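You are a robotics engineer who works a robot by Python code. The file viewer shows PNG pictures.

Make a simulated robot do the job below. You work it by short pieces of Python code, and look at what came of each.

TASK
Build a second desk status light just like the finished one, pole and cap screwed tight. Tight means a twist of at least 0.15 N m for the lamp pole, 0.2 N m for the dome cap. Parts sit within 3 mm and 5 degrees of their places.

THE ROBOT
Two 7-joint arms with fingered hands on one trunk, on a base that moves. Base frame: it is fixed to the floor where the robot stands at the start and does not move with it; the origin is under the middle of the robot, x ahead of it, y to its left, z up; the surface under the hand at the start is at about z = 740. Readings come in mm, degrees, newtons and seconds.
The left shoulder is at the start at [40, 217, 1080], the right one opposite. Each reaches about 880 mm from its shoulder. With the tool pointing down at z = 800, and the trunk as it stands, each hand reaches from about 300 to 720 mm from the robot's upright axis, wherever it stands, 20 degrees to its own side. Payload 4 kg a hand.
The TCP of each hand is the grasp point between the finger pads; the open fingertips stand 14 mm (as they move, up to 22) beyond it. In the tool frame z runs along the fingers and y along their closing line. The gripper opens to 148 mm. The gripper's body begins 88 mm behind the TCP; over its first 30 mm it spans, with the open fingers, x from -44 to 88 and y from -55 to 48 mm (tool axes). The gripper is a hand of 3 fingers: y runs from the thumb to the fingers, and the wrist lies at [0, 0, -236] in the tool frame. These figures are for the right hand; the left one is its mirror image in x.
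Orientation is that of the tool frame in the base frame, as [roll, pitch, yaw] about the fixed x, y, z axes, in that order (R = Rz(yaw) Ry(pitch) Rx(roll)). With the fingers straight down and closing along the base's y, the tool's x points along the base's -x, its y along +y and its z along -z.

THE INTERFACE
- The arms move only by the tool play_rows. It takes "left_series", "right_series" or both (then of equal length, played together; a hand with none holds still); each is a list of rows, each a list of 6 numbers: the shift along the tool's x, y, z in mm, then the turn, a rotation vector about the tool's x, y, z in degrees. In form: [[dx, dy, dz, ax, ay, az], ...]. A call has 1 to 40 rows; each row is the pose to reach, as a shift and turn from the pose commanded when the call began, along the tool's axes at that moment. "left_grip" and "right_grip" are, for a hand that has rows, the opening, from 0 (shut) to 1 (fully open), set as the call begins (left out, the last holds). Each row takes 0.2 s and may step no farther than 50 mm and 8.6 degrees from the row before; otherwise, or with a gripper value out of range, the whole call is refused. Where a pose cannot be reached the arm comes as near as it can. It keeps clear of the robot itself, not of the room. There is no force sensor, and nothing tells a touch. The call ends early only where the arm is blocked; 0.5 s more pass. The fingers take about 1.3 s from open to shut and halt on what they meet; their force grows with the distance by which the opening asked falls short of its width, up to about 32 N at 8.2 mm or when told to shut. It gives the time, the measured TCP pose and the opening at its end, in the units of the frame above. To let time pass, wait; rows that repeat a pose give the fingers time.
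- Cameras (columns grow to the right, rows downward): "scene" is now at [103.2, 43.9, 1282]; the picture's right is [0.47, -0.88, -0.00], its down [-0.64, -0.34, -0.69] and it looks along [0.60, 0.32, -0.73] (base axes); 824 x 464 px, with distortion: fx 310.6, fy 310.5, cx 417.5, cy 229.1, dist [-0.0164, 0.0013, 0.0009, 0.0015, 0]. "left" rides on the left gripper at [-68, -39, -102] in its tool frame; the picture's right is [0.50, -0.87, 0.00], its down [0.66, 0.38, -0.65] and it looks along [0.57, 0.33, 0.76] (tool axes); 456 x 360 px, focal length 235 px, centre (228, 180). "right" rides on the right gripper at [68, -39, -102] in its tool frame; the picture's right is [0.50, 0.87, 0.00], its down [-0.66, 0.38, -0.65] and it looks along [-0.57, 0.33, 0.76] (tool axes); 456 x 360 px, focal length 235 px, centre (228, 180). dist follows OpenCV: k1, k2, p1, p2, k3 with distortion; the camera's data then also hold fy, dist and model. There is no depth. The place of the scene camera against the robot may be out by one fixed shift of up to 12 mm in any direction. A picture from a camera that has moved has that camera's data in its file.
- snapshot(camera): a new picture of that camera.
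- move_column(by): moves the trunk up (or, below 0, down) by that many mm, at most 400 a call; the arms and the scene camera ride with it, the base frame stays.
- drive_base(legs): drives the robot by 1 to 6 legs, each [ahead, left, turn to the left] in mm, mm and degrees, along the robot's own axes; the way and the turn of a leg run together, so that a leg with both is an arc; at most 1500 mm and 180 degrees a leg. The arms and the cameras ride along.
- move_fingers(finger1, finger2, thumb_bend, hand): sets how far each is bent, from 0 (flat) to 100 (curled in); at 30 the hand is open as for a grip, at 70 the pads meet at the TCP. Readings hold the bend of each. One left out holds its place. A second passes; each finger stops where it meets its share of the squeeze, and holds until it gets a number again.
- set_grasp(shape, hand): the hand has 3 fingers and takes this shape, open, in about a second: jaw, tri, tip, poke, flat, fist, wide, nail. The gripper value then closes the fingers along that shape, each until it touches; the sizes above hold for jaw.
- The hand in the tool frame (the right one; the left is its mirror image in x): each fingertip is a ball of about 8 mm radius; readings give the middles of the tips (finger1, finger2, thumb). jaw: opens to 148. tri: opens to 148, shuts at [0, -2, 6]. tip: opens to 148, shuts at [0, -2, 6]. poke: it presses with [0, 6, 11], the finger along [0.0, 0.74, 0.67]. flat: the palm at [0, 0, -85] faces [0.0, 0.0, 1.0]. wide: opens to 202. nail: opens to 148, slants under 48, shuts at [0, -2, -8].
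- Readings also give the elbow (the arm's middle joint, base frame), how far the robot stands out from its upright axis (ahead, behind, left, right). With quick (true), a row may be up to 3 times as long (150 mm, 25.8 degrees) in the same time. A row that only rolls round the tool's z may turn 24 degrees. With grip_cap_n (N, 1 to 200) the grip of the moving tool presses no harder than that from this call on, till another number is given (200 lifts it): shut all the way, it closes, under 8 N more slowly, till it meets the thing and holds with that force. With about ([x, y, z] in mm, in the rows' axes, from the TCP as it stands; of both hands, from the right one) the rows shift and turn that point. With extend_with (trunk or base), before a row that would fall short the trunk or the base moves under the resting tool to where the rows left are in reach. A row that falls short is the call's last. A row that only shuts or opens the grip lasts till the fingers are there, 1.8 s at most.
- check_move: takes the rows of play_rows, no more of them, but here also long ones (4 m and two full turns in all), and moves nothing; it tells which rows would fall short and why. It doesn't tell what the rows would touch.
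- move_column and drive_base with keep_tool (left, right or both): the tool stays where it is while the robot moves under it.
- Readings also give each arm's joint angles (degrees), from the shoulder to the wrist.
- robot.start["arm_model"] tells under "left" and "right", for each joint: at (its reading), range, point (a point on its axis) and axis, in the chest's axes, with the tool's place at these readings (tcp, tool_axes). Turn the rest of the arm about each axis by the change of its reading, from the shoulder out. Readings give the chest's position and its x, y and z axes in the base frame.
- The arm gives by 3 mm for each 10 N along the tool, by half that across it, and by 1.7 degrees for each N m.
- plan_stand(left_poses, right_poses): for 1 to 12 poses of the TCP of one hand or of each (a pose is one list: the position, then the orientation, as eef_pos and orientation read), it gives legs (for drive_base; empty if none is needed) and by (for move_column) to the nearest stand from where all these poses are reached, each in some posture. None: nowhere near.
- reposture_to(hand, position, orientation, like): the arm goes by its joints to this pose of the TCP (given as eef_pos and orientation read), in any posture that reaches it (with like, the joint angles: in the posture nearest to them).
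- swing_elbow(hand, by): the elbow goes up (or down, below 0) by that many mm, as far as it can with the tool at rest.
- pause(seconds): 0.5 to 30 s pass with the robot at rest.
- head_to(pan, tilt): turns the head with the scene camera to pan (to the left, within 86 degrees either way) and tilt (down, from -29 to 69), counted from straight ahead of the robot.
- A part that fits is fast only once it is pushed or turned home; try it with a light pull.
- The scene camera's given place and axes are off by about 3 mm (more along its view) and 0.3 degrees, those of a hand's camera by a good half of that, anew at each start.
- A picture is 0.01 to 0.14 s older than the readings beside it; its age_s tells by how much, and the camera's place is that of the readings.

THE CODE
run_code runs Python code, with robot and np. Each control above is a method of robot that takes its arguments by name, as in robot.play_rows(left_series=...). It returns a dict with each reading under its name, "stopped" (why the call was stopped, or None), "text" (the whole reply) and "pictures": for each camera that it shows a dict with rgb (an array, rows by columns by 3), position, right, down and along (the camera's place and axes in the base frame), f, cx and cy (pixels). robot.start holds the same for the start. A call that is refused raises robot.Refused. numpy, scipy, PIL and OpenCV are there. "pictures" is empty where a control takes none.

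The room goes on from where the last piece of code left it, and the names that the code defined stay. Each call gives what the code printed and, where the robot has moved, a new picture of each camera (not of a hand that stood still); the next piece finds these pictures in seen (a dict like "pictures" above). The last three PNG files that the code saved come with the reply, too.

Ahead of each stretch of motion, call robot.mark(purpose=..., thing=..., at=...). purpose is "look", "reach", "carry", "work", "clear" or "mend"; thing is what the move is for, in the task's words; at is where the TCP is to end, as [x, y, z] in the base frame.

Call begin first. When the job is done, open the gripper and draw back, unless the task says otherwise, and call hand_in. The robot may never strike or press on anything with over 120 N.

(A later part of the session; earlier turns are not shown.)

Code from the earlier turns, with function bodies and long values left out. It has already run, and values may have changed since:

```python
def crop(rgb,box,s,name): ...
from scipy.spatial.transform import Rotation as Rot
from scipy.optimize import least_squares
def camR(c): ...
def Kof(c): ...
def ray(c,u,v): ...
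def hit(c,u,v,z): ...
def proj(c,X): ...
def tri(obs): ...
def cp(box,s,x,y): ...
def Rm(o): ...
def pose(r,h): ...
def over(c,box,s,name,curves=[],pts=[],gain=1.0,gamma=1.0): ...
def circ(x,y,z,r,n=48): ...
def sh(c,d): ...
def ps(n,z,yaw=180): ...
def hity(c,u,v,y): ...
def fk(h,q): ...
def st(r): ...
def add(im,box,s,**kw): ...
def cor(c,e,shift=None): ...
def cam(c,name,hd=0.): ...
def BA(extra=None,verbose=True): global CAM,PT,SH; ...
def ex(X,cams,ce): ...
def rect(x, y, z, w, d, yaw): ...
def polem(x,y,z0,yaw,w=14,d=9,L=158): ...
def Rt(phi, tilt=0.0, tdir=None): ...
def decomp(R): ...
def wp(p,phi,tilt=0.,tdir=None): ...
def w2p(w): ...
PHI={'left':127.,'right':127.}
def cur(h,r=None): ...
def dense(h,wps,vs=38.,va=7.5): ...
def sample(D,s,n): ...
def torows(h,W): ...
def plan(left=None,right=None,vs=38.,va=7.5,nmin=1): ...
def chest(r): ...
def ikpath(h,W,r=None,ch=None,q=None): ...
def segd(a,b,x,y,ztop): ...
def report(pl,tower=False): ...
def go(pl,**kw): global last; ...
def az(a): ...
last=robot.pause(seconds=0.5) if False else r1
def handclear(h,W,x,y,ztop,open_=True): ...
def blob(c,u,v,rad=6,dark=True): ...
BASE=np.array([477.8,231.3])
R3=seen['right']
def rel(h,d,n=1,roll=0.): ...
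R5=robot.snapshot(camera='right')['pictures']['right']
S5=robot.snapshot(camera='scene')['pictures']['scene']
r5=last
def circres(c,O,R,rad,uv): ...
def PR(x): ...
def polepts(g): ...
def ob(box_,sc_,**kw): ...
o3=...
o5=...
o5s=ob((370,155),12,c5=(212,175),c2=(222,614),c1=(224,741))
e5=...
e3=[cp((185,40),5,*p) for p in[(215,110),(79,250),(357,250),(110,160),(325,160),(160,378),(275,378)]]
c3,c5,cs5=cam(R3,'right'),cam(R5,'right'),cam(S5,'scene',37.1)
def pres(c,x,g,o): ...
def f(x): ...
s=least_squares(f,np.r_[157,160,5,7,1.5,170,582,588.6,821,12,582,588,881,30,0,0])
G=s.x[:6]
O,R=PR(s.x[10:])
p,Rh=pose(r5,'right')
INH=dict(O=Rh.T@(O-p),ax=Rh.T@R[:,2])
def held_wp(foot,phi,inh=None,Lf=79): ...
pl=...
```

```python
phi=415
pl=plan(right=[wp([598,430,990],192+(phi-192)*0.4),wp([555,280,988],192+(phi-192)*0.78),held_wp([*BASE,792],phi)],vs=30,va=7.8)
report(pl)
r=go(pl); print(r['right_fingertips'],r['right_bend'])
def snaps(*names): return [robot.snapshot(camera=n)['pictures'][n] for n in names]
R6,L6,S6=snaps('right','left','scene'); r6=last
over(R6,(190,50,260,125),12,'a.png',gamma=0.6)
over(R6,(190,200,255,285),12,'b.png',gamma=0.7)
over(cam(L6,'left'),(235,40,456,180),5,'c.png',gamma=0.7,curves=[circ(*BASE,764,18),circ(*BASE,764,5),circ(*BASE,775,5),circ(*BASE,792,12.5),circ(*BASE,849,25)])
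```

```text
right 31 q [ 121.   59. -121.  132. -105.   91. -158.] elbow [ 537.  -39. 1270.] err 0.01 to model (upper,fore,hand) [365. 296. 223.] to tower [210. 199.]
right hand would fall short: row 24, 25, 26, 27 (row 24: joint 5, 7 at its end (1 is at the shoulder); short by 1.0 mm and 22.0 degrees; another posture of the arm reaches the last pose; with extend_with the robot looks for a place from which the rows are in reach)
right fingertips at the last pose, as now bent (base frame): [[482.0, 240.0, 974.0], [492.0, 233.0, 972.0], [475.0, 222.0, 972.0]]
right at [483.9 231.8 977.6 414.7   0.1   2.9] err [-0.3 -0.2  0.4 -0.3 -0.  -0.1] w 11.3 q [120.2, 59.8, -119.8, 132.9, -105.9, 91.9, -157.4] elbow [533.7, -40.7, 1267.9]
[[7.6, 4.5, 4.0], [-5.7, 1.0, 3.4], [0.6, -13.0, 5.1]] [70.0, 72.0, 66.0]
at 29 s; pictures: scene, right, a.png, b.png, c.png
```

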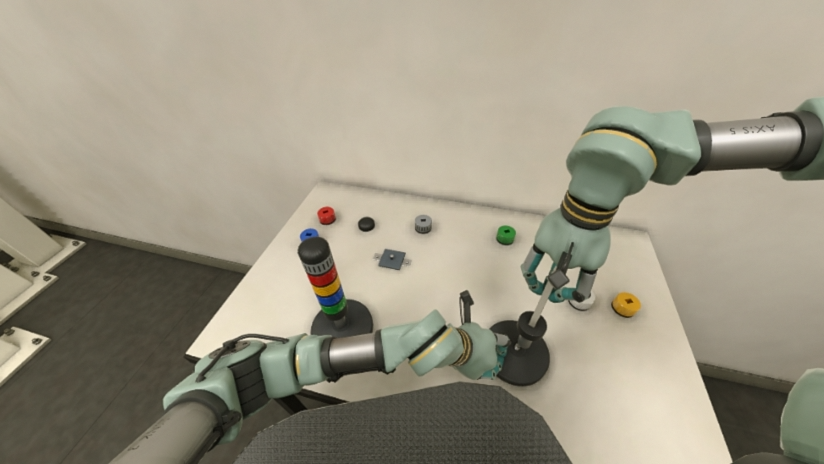

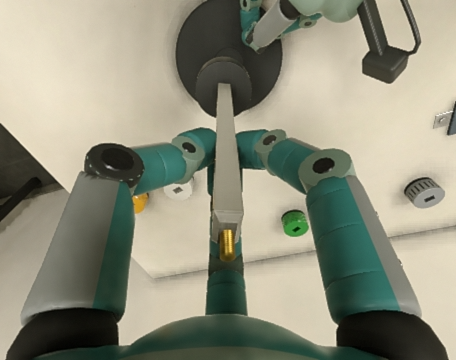

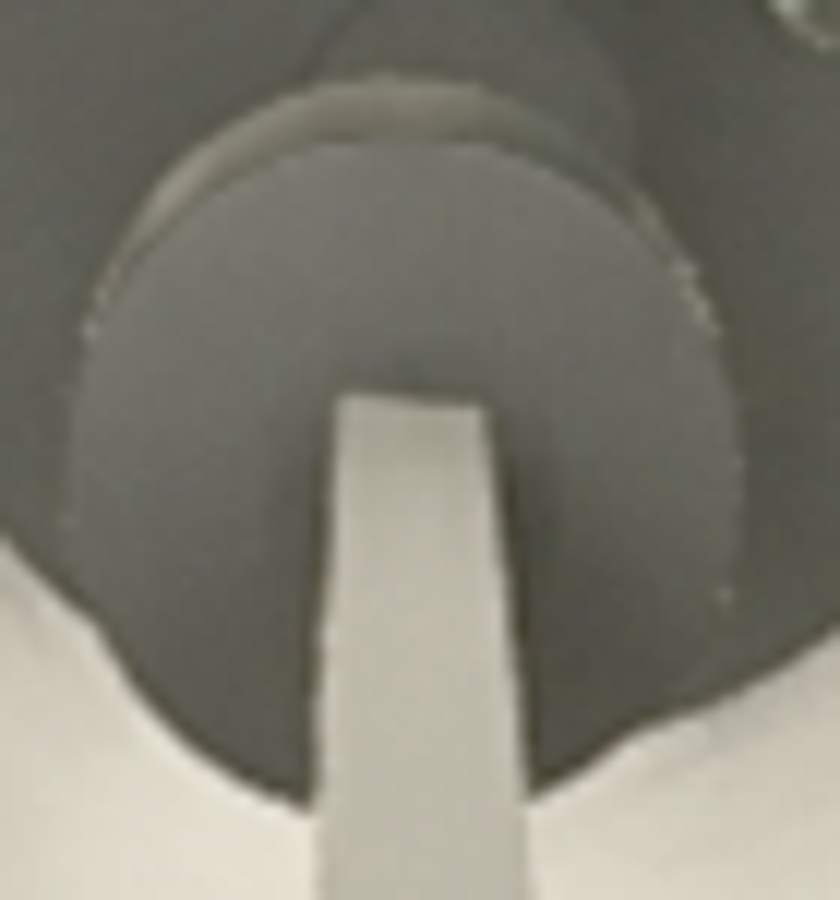

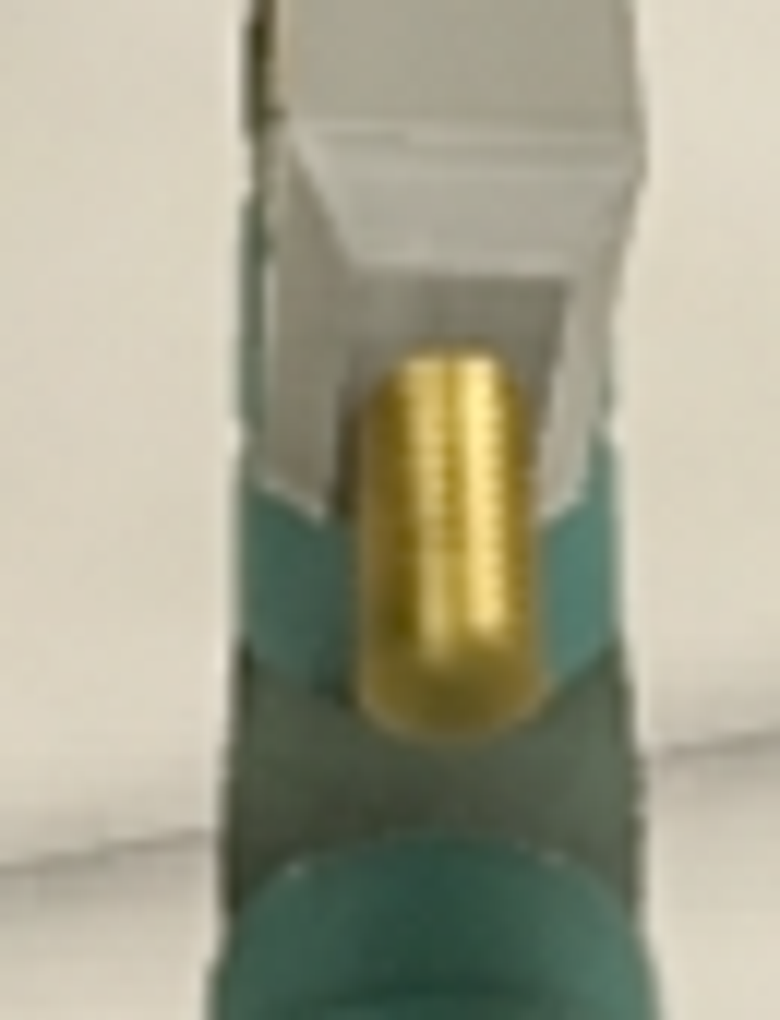

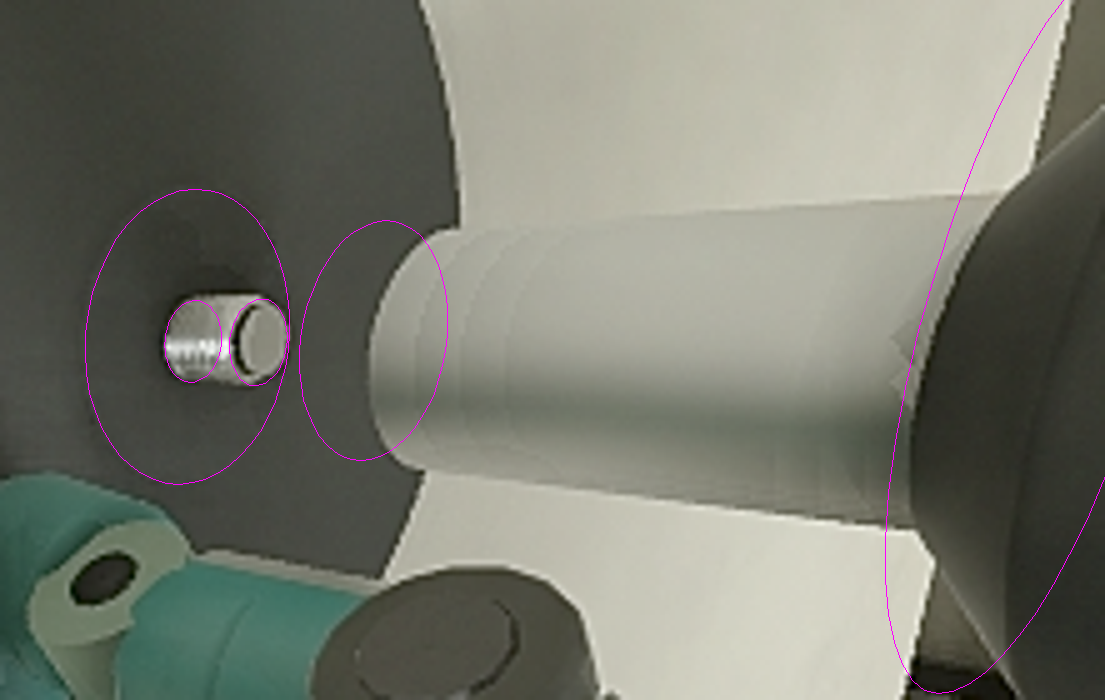

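```python
def silres(c,O,R,rad,uv):
    out=[]
    for u,v in uv:
        d=ray(c,u,v);p=np.array(c['position']);n=np.cross(d,R[:,2]);n/=np.linalg.norm(n); t=np.linalg.norm(O-p); out.append((abs((O-p)@n)-rad)*c['f']/t)
    return np.array(out)
o6={**ob((190,200),12,n=(287,122),r=(645,143),l=(258,487),tn=(357,267),tr=(572,280),tl=(330,520),s=(452,695)),**ob((190,50),12,bn=(338,393),br=(487,405))}
e6=[cp((190,50),12,*p) for p in[(400,139),(220,195),(570,180),(110,320),(68,480),(745,480),(700,310),(110,650),(210,765),(600,765)]]
sl=[cp((235,40),5,*p) for p in[(465,229),(720,211),(1000,191),(425,471),(660,499),(915,530)]]
ft=[cp((235,40),5,*p) for p in[(370,370),(385,290),(410,248),(385,440),(435,231),(408,465)]]
c6,cl6=cam(R6,'right'),cam(L6,'left')
def f(x):
    O,R=PR(x); F=O-x[6]*R[:,2]
    return np.r_[pres(c6,x,G,o6),circres(c6,O,R,25,e6),silres(cl6,F,R,x[7],sl)*0.5,circres(cl6,F,R,x[7],ft)*0.5]
s=least_squares(f,np.r_[*BASE,871,265,0,0,75,12.5]); print(s.x,s.fun.round(1))
O,R=PR(s.x); print('foot',O-s.x[6]*R[:,2]); X6=s.x
p,Rh=pose(r6,'right')
print('collar in tool',Rh.T@(O-p),'axis',Rh.T@R[:,2],'grip',Rh.T@(O+102*R[:,2]-p))
s2=least_squares(lambda x:np.r_[pres(c6,x,G,o6),circres(c6,*PR(x),25,e6)],np.r_[*BASE,871,265,0,0]); print('right only',s2.x)
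over(c6,(160,0,300,140),8,'a.png',gamma=0.6,curves=[circ(*BASE,764,18),circ(*BASE,751,69),circ(*BASE,740,69)])
over(cam(S6,'scene',37.1),(480,260,580,390),8,'b.png',gamma=0.7,curves=[circ(*BASE,764,18),circ(*BASE,751,69),circ(*O,25),circ(*(O-s.x[6]*R[:,2]),s.x[7])])
```

```text
[477.21 226.76 870.33 259.46  -1.66  -1.    74.31  12.72] [ 0.3  0.7 -0.2  0.4  0.5 -0.8 -0.4 -0.3  0.2 -0.5 -0.3  0.3  0.1  0.3  0.8  0.2 -0.5  0.2 -0.6 -0.6 -0.3 -0.5 -0.2 -0.  -0.1 -0.1  0.  -0.2 -0.4
 -0.3 -0.2  0.3  0.2  0.1 -0.2  0.1  0.3 -0.   0.   0.2]
foot [478.51 224.6  796.06]
collar in tool [ -1.95  -4.98 107.46] axis [ 0.07 -0.01 -1.  ] grip [ 5.48 -6.43  5.74]
right only [477.36 226.79 870.39 259.49  -1.66  -1.08]
at 29 s; pictures: a.png, b.png
```

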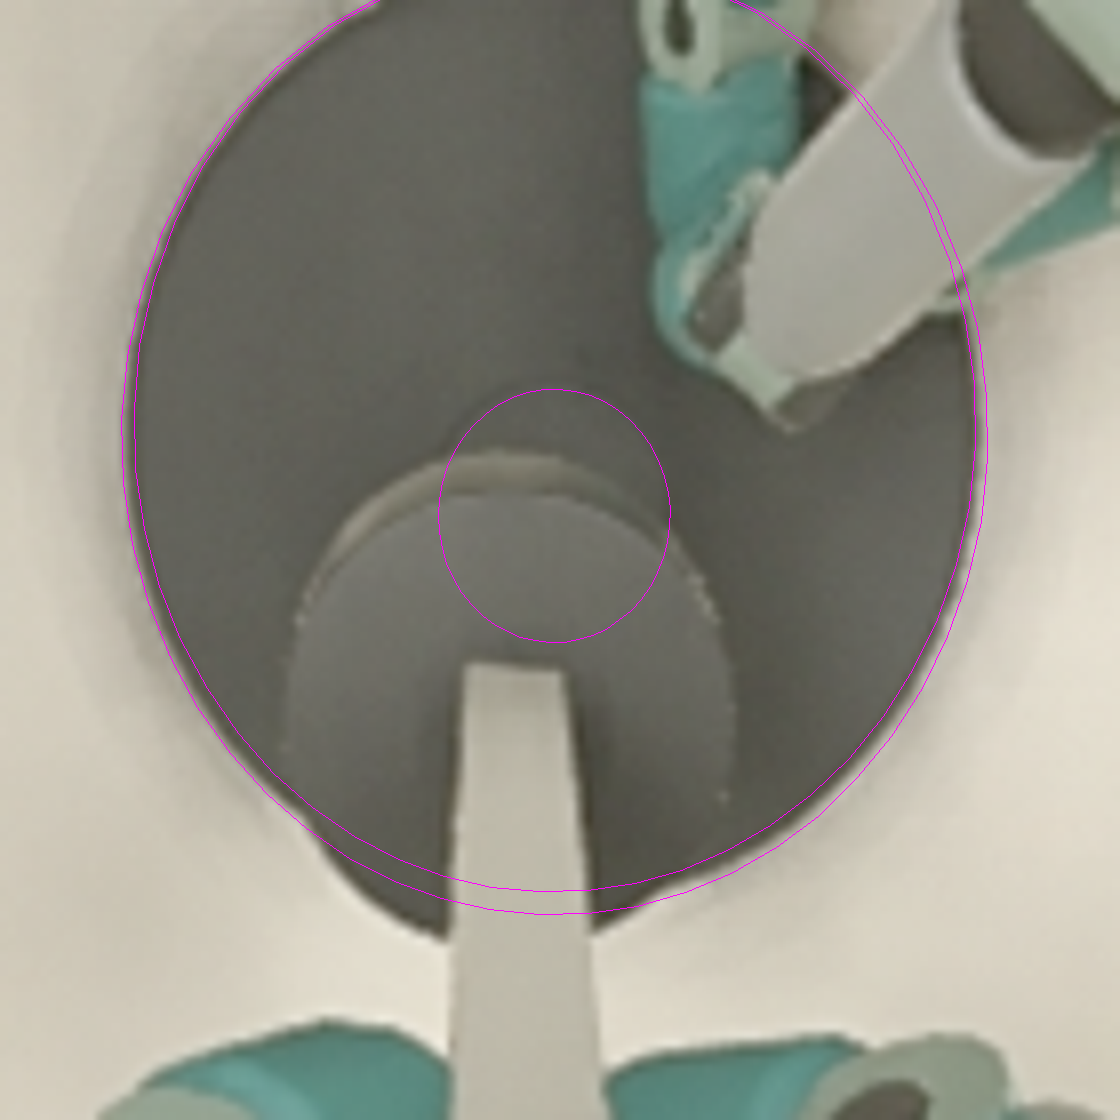

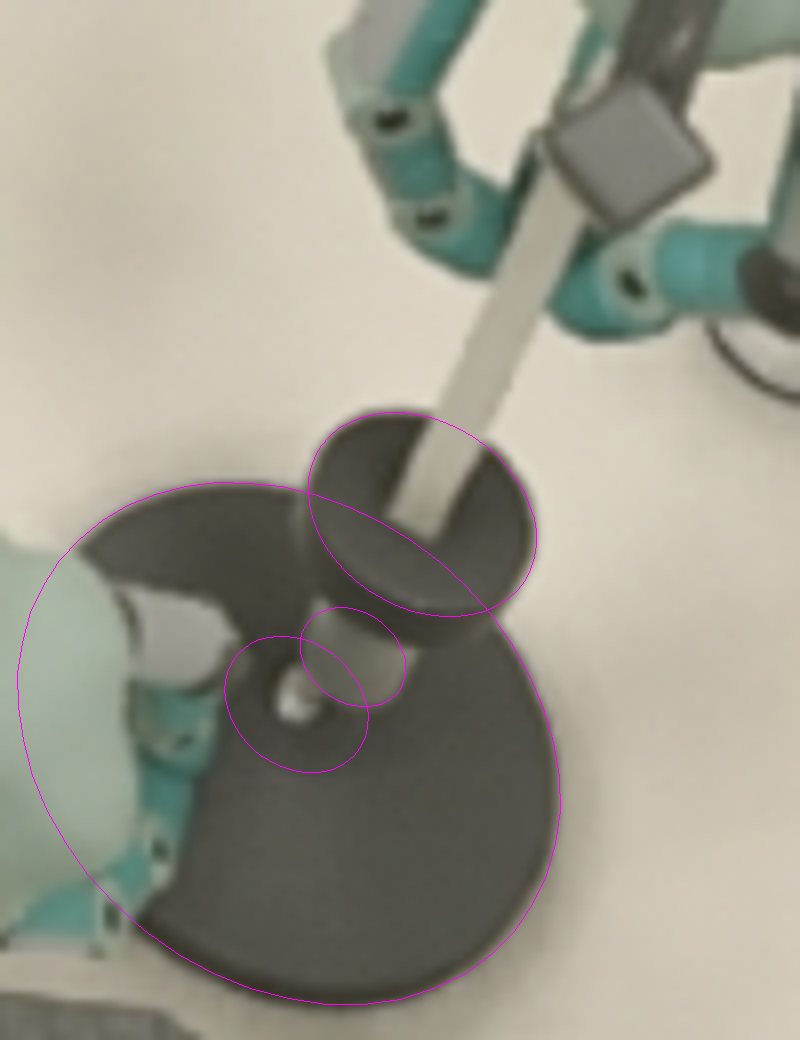

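```python
from scipy.ndimage import map_coordinates, gaussian_filter
def edgepts(c,O,rad,angs,span=4.,sign=0,R=np.eye(3),chan=None,minc=8):
    g=c['rgb'].astype(float); out=[]
    for a in angs:
        e=R@np.r_[az(a),0]; p0=proj(c,O+rad*e)[0]; tn=proj(c,O+rad*(R@np.r_[az(a+1),0]))[0]-p0; n=np.array([tn[1],-tn[0]]);n/=np.linalg.norm(n)
        if n@(proj(c,O+(rad+1)*e)[0]-p0)<0: n=-n
        t=np.arange(-span,span+.01,0.25); xy=p0+t[:,None]*n
        if xy.min()<1 or xy[:,0].max()>g.shape[1]-2 or xy[:,1].max()>g.shape[0]-2: continue
        pr=np.array([map_coordinates(g[...,k],[xy[:,1],xy[:,0]],order=1) for k in range(3)]).T
        d=pr[4:]-pr[:-4]; tt=t[2:-2]
        m=np.linalg.norm(d,axis=1) if sign==0 else sign*d.sum(1)/1.7
        i=m.argmax()
        if m[i]<minc or i<2 or i>len(m)-3: continue
        lo,hi=max(0,i-4),min(len(m),i+5); w=np.clip(m[lo:hi]-0.5*m[i],0,None); out.append(p0+n*(w@tt[lo:hi])/w.sum())
    return np.array(out)
E6=edgepts(c6,np.r_[BASE,750],68,np.r_[np.arange(-110,-30,5),np.arange(20,100,5)],sign=1)
for z in (748,750,752):
    s=least_squares(lambda x:circres(c6,np.r_[x[:2],z],np.eye(3),x[2],E6),np.r_[BASE,68],loss='soft_l1',f_scale=.3); print(z,s.x,s.fun.std())
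for z in (790,805,820): q=hit(c6,*cp((160,0),8,790,430),z); print(z,np.linalg.norm(q[:2]-BASE))
print(tri([(c6,*cp((160,0),8,790,425)),(cam(S6,'scene',37.1),*cp((480,260),8,240,645))]))
print(hit(cl6,*cp((235,40),5,264,340),775))
```

```text
748 [478.09 230.82  68.65] 0.39307179384582663
750 [477.69 230.86  68.24] 0.39307179385943436
752 [477.3  230.9   67.83] 0.3930717939053172
790 36.88322685815934
805 36.69396597390628
820 36.75190297068628
(array([454.71, 257.12, 826.58]), [array([-5.12, -2.  ]), array([-2.13, -2.21])])
[478.27 230.54 775.  ]
at 29 s; pictures: none, as the robot has not moved
```

```python
BASE=np.array([478.0,230.8]); O,R=PR(X6); p,Rh=pose(r6,'right'); INH=dict(O=Rh.T@(O-p),ax=Rh.T@R[:,2]); LF=74.3
robot.mark(purpose='carry',thing='lamp pole',at=[*BASE,958])
t=held_wp([*BASE,778.5],414.7,Lf=LF); print(t)
r=go(plan(right=[t],vs=6,va=1.5)); print(r['right_fingertips'])
R7,L7=snaps('right','left'); r7=last
p,Rh=pose(last,'right'); Op=p+Rh@INH['O']; axp=Rh@INH['ax']; print(Op-LF*axp,axp)
over(cam(L7,'left'),(245,60,385,160),8,'c.png',gamma=0.7,curves=[circ(*BASE,764,5),circ(*BASE,775,5),circ(*BASE,778.5,12.7)])
over(R7,(190,50,260,125),12,'a.png',gamma=0.6)
over(R7,(190,200,255,285),12,'b.png',gamma=0.7)
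```

```text
[486.56 232.72 960.04 414.7    1.75   3.88]
right at [485.4 232.9 960.2 414.8   1.8   4. ] err [-1.2  0.2  0.2  0.1  0.1  0.1] w 11.4 q [117.3, 61.4, -120.2, 132.6, -107.1, 88.7, -157.4] elbow [536.6, -47.9, 1255.9]
[[7.6, 4.5, 4.0], [-5.7, 1.0, 3.4], [0.0, -13.0, 3.9]]
[476.56 231.23 778.67] [ 0. -0.  1.]
at 31 s; pictures: scene, right, c.png, a.png, b.png
```

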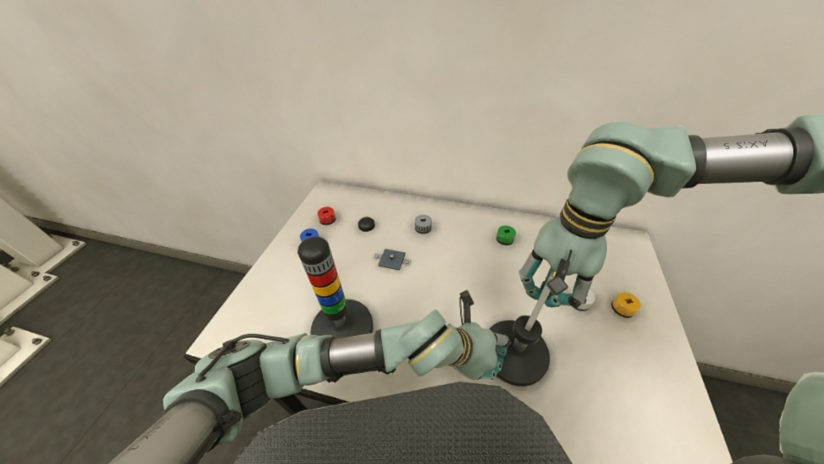

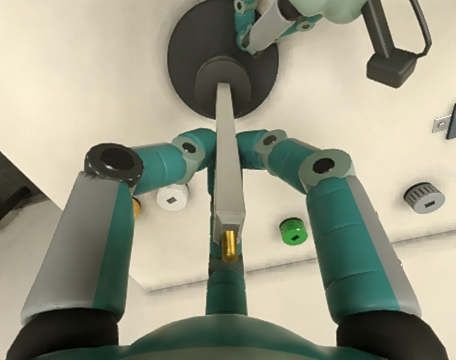

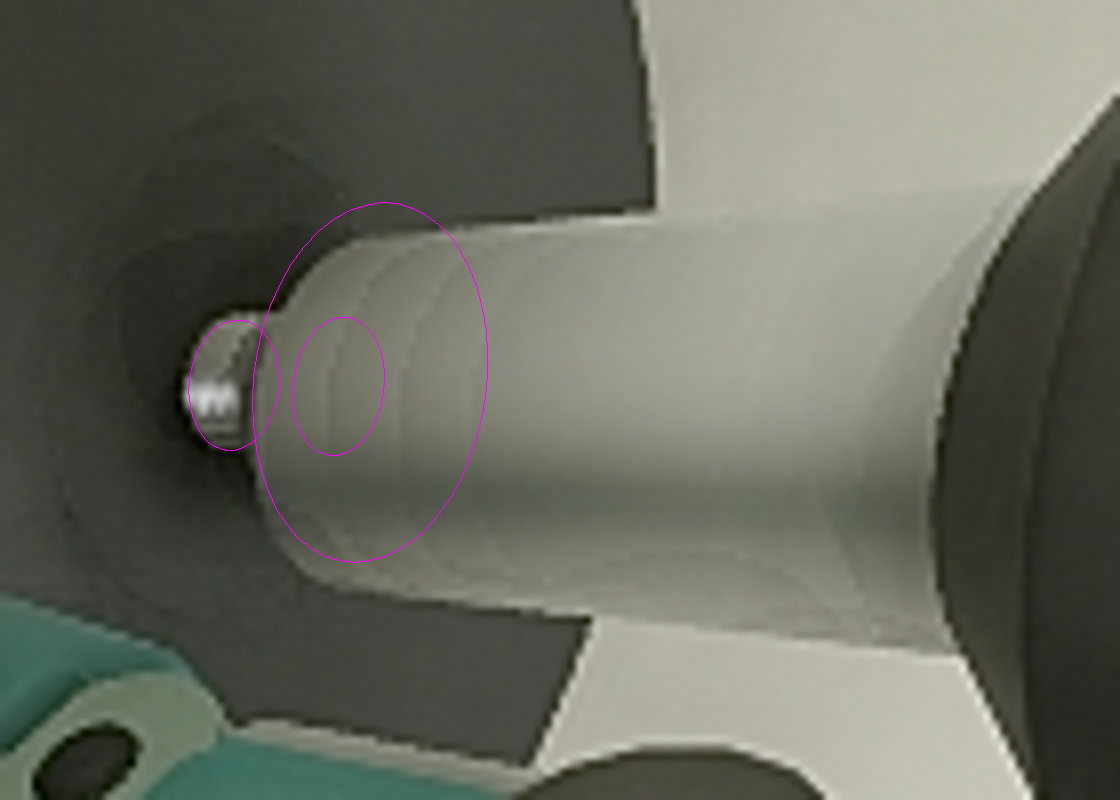

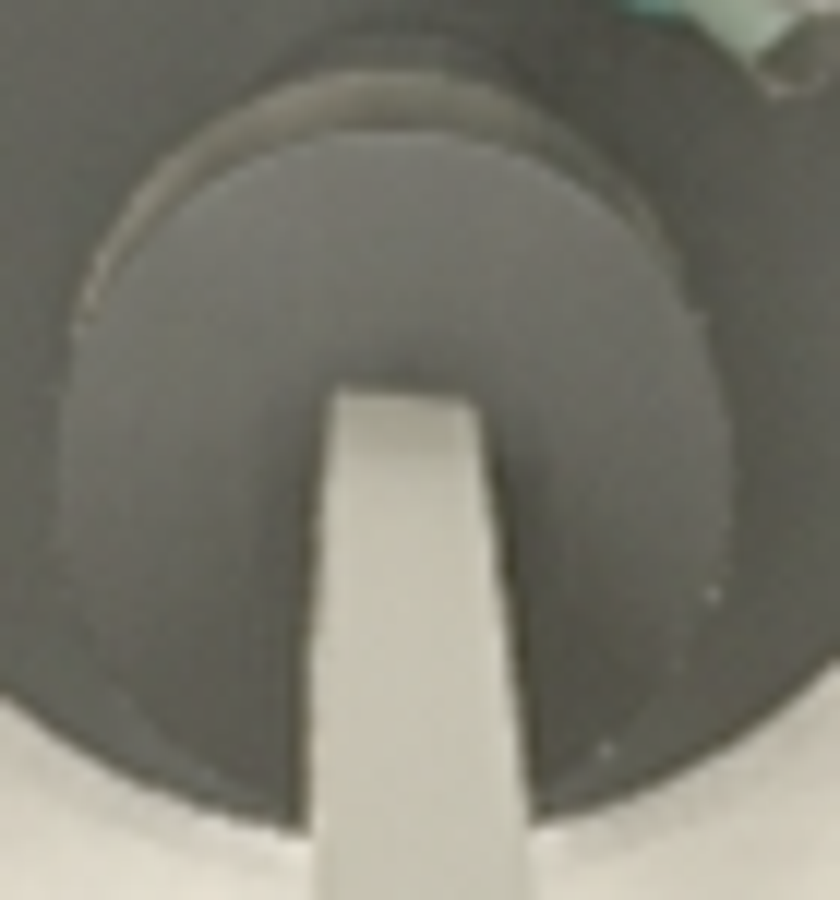

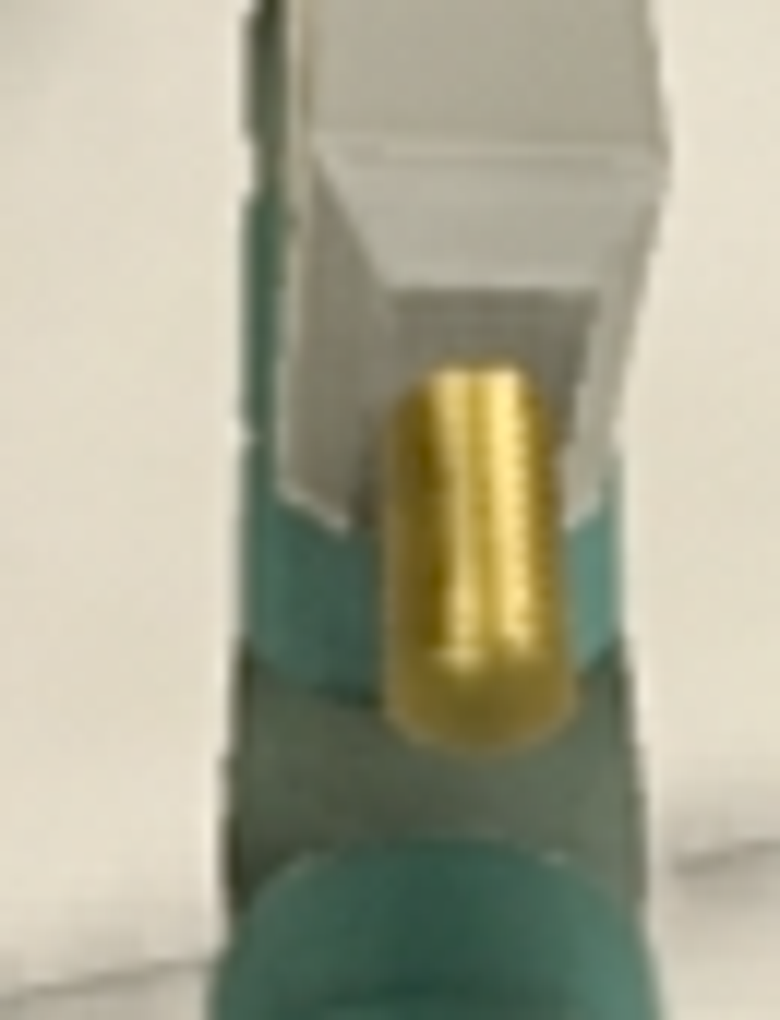

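```python
o7={**ob((190,200),12,n=(315,138),r=(670,158),l=(280,490),tn=(385,283),tr=(600,292),tl=(350,528),s=(478,705)),**ob((190,50),12,bn=(333,385),br=(478,395))}
e7=[cp((190,50),12,*p) for p in[(395,129),(215,185),(560,168),(100,320),(58,480),(736,480),(695,310),(100,670),(200,770),(607,755)]]
sl=[cp((245,60),8,*p) for p in[(380,235),(650,211),(1020,185),(340,589),(590,617),(955,658)]]
ft=[cp((245,60),8,*p) for p in[(255,480),(275,545),(305,575),(285,310),(320,262)]]
c7,cl7=cam(R7,'right'),cam(L7,'left')
def f(x):
    O,R=PR(x); F=O-LF*R[:,2]
    return np.r_[pres(c7,x,G,o7),circres(c7,O,R,25,e7),silres(cl7,F,R,x[6],sl),circres(cl7,F,R,x[6],ft)*0.5]
s=least_squares(f,np.r_[*BASE,853,259,0,0,12.7]); print(s.x,s.fun.round(1)); X7=s.x
O,R=PR(s.x); print('foot',O-LF*R[:,2])
s2=least_squares(lambda x:np.r_[pres(c7,x,G,o7),circres(c7,*PR(x),25,e7)],np.r_[*BASE,853,259,0,0]); O2,R2_=PR(s2.x); print('right only',s2.x,O2-LF*R2_[:,2])
E7=edgepts(c7,np.r_[BASE,750],68,np.r_[np.arange(-150,-20,5),np.arange(20,100,5)],sign=1)
s3=least_squares(lambda x:circres(c7,np.r_[x[:2],750],np.eye(3),x[2],E7),np.r_[BASE,68],loss='soft_l1',f_scale=.3); print('base in right',s3.x)
print('stud in left',hit(cl7,*cp((245,60),8,232,380),764))
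```

```text
[477.06 230.66 852.55 258.55  -0.44   0.64  12.7 ] [ 0.3  0.6 -0.2  0.4  0.2 -0.5 -0.4 -0.4  0.1 -0.2 -0.2  0.3  0.4  0.5  0.2 -0.6 -0.7 -0.2 -1.1 -1.3 -0.5 -1.3 -0.5  0.3 -0.2  1.2  1.2  1.2 -0.4
 -0.4 -0.9  0.4  0.5  0.7  0.1  0.5  0.3 -0.4 -0.2]
foot [476.23 230.08 778.25]
right only [477.96 230.83 852.73 258.73  -0.39   0.23] [477.66 230.33 778.43]
base in right [478.53 231.69  68.35]
stud in left [478.37 231.24 764.  ]
at 31 s; pictures: none, as the robot has not moved
```

```python
p,Rh=pose(r7,'right'); INH=dict(O=Rh.T@(O-p),ax=Rh.T@R[:,2]); BASE=np.array([478.4,231.4])
t1=held_wp([*BASE,777.5],414.7,Lf=LF); t2=held_wp([*BASE,768.5],414.7,Lf=LF); print(t1)
c0=cur('right')
W=np.array([(c0+t1)/2,t1,t1]+[t1+(t2-t1)*k for k in(0.25,0.5,0.75,1)])
r=go({'right':W}); print(r['right_fingertips'])
R8,L8=snaps('right','left'); r8=last
over(cam(L8,'left'),(245,60,385,160),8,'c.png',gamma=0.7,curves=[circ(*BASE,764,12.7),circ(*BASE,768.5,12.7)])
over(R8,(190,200,255,285),12,'b.png',gamma=0.7)
```

```text
[485.54 232.79 959.55 414.7    2.28   3.33]
right at [486.3 234.5 955.3 414.8   2.5   3.4] err [0.8 1.7 4.7 0.1 0.2 0. ] w 13.0 q [116.6, 61.6, -120.1, 132.9, -108.2, 87.8, -156.8] elbow [536.5, -46.7, 1250.6]
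[[7.3, 4.9, 3.7], [-5.7, 1.0, 3.4], [0.1, -11.9, 3.2]]
at 32 s; pictures: scene, right, c.png, b.png
```

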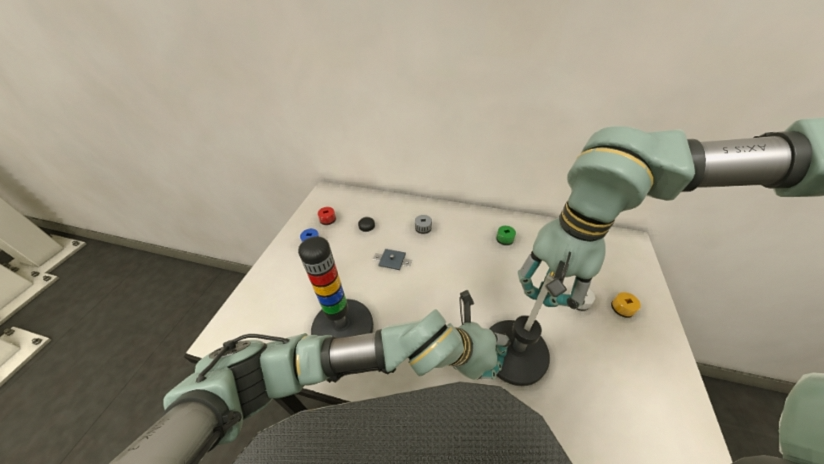

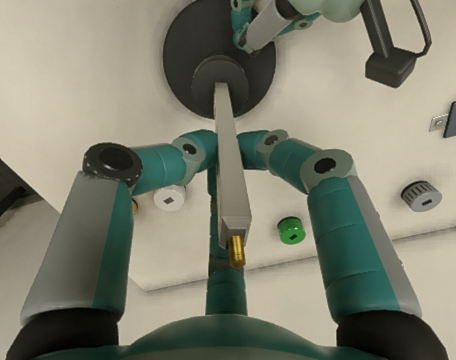

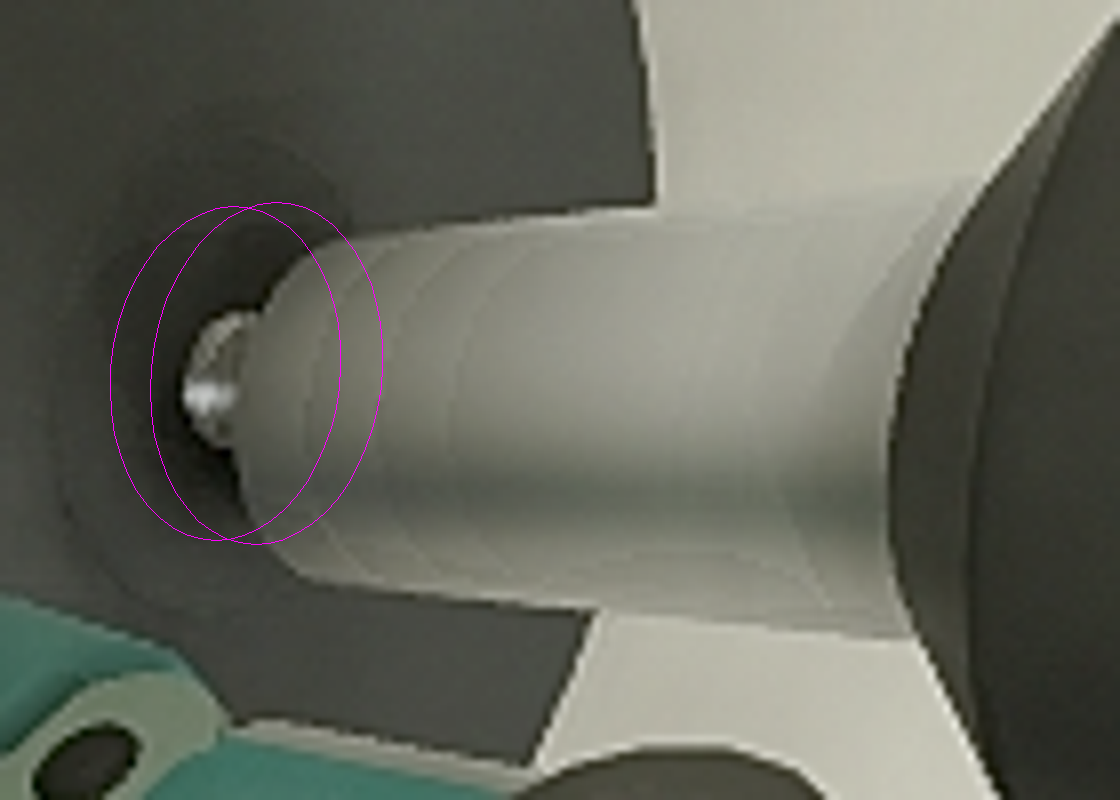

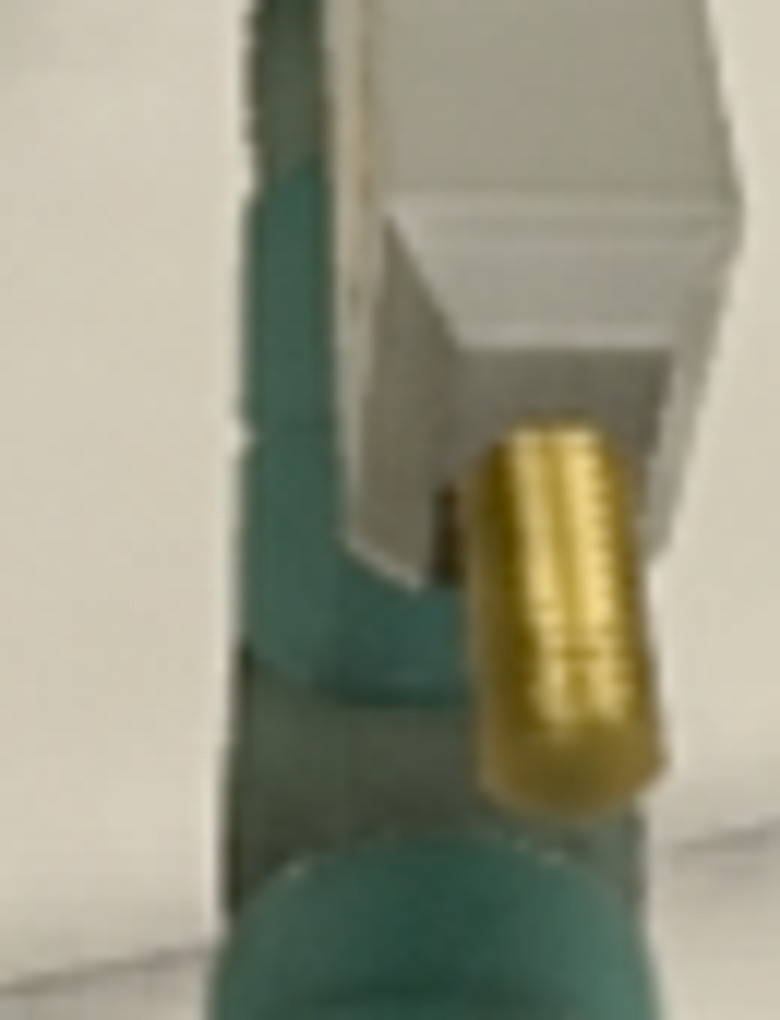

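```python
over(R8,(190,50,260,125),12,'a.png',gamma=0.6)
over(L8,(255,75,335,145),14,'b.png',gamma=0.55)
S8=seen['scene']
over(S8,(500,300,560,370),14,'c.png',gamma=0.6)
```

```text
at 32 s; pictures: a.png, b.png, c.png
```

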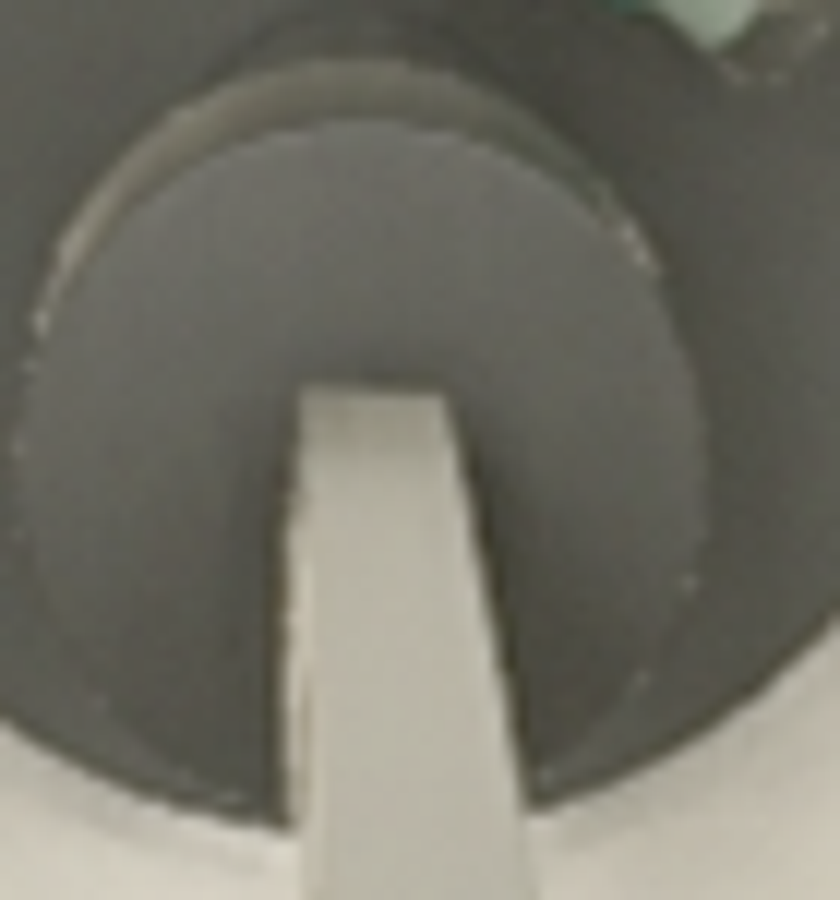

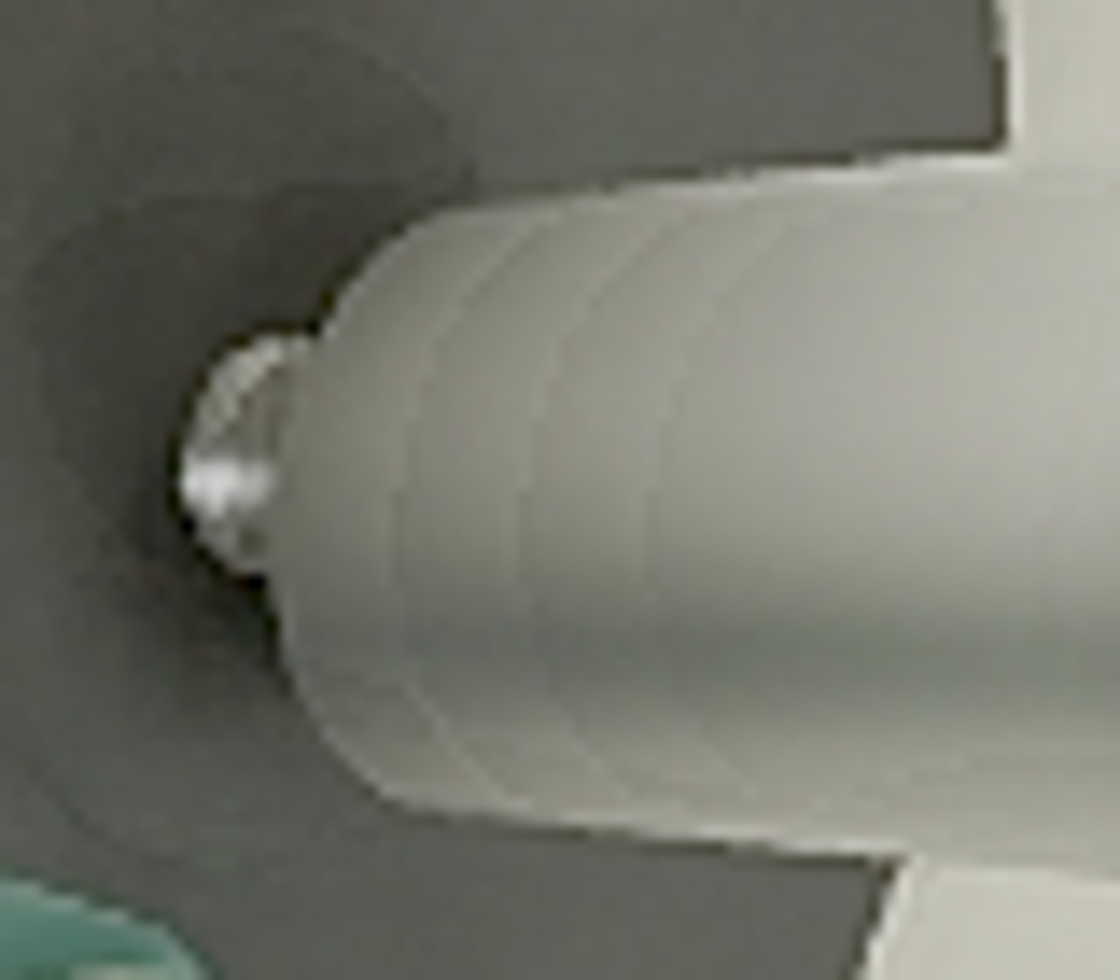

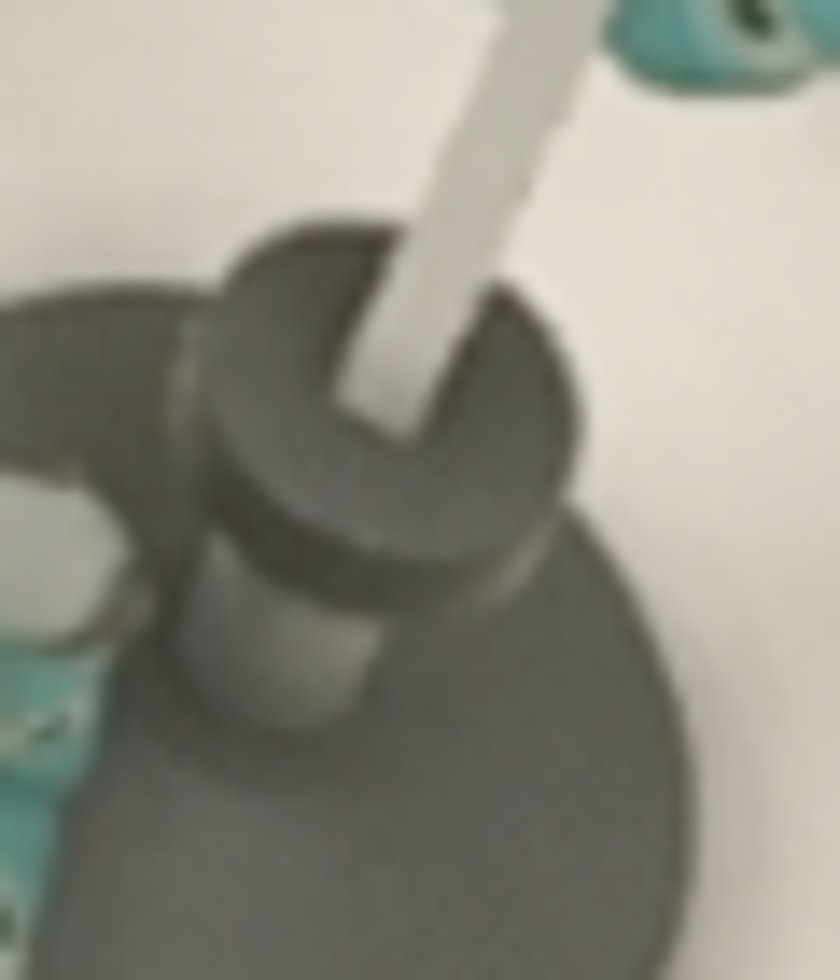

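```python
o8={**ob((190,200),12,n=(385,200),r=(742,212),l=(350,545),tn=(462,343),tr=(672,350),tl=(428,585),s=(572,770)),**ob((190,50),12,bn=(301,382),br=(445,392))}
e8=[cp((190,50),12,*p) for p in[(365,118),(190,172),(540,162),(70,300),(18,480),(710,480),(668,310),(100,700),(220,795),(640,680)]]
sl=[cp((245,60),8,*p) for p in[(380,233),(650,207),(965,178),(330,582),(590,609),(910,638)]]
ft=[cp((255,75),14,*p) for p in[(268,570),(295,690),(350,770),(325,335),(385,245)]]
c8,cl8=cam(R8,'right'),cam(L8,'left')
def f(x):
    O,R=PR(x); F=O-LF*R[:,2]
    return np.r_[pres(c8,x,G,o8),circres(c8,O,R,25,e8),silres(cl8,F,R,x[6],sl),circres(cl8,F,R,x[6],ft)*0.5]
s=least_squares(f,np.r_[*BASE,853,259,0,0,12.7]); print(s.x,s.fun.round(1)); X8=s.x
O,R=PR(s.x); print('foot',O-LF*R[:,2])
s2=least_squares(lambda x:np.r_[pres(c8,x,G,o8),circres(c8,*PR(x),25,e8)],np.r_[*BASE,853,259,0,0]); O2,R2_=PR(s2.x); print('right only',s2.x,O2-LF*R2_[:,2])
E8=edgepts(c8,np.r_[BASE,750],68,np.r_[np.arange(-150,-20,5),np.arange(20,100,5)],sign=1)
s3=least_squares(lambda x:circres(c8,np.r_[x[:2],750],np.eye(3),x[2],E8),np.r_[BASE,68],loss='soft_l1',f_scale=.3); print('base in right',s3.x)
print('stud in left',hit(cl8,*cp((245,60),8,232,380),764), last['left_eef_pos'],r7['left_eef_pos'],r6['left_eef_pos'])
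p,Rh=pose(r8,'right'); print('collar in tool',Rh.T@(O2-p),'axis',Rh.T@R2_[:,2],'grip',Rh.T@(O2+102*R2_[:,2]-p))
```

```text
[477.17 229.77 850.25 259.56  -1.1    0.76  12.85] [ 0.5  0.8 -0.6  0.4  0.4 -0.8 -0.4 -0.2  0.1 -0.5 -0.3 -0.1  0.1 -0.3  0.8  0.7 -0.   0.8  0.5  0.3  0.7  0.2  0.8  0.1 -0.   0.6  0.6 -0.3  0.1
  0.1 -0.1 -0.5 -0.4 -0.6  0.8  0.6  0.3  0.3  0.5]
foot [476.19 228.35 775.97]
right only [476.55 229.52 851.32 259.55  -1.21   0.54] [475.86 227.95 777.04]
base in right [477.09 229.68  68.51]
stud in left [478.26 231.2  764.  ] [442.0, 265.9, 775.9] [442.1, 265.9, 775.9] [442.1, 265.9, 775.9]
collar in tool [ -2.53  -9.87 104.06] axis [ 0.08  0.02 -1.  ] grip [ 5.4  -7.38  2.4 ]
at 32 s; pictures: none, as the robot has not moved
```

```python
def inc(h,ds,**kw):
    # world increments (cumulative), each [dx,dy,dz] or with a world rotation vector
    global last
    R_=pose(last,h)[1]; rows=[]
    for d in ds:
        d=np.r_[d,np.zeros(6-len(d))]; rows.append([float(x) for x in np.r_[R_.T@d[:3],R_.T@d[3:]]])
    r=robot.play_rows(**{h+'_series':rows},**kw); last=r; PHI[h]+=ds[-1][5] if len(ds[-1])>3 else 0
    print(h,'at',cur(h).round(1),'w',r[h+'_grip_width'],'q7',r[h+'_joint angles'][6],r[h+'_fingertips'],r['stopped'] or '')
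    return r
robot.mark(purpose='mend',thing='lamp pole',at=[488,236,958])
inc('right',[[0,0,4],[0.5,0.4,7],[2,1.5,7]])
R9,L9=snaps('right','left'); r9=last
over(cam(L9,'left'),(245,60,385,160),8,'c.png',gamma=0.7,curves=[circ(*BASE,764,5),circ(*BASE,777,12.7)])
over(R9,(190,50,260,125),12,'a.png',gamma=0.6)
over(R9,(190,200,255,285),12,'b.png',gamma=0.7)
```

```text
right at [486.7 234.3 956.4 414.8   2.4   3.4] w 12.8 q7 -157.2 [[7.3, 4.9, 3.7], [-6.3, 0.7, 4.3], [0.1, -11.9, 3.2]]
at 33 s; pictures: scene, c.png, a.png, b.png
```

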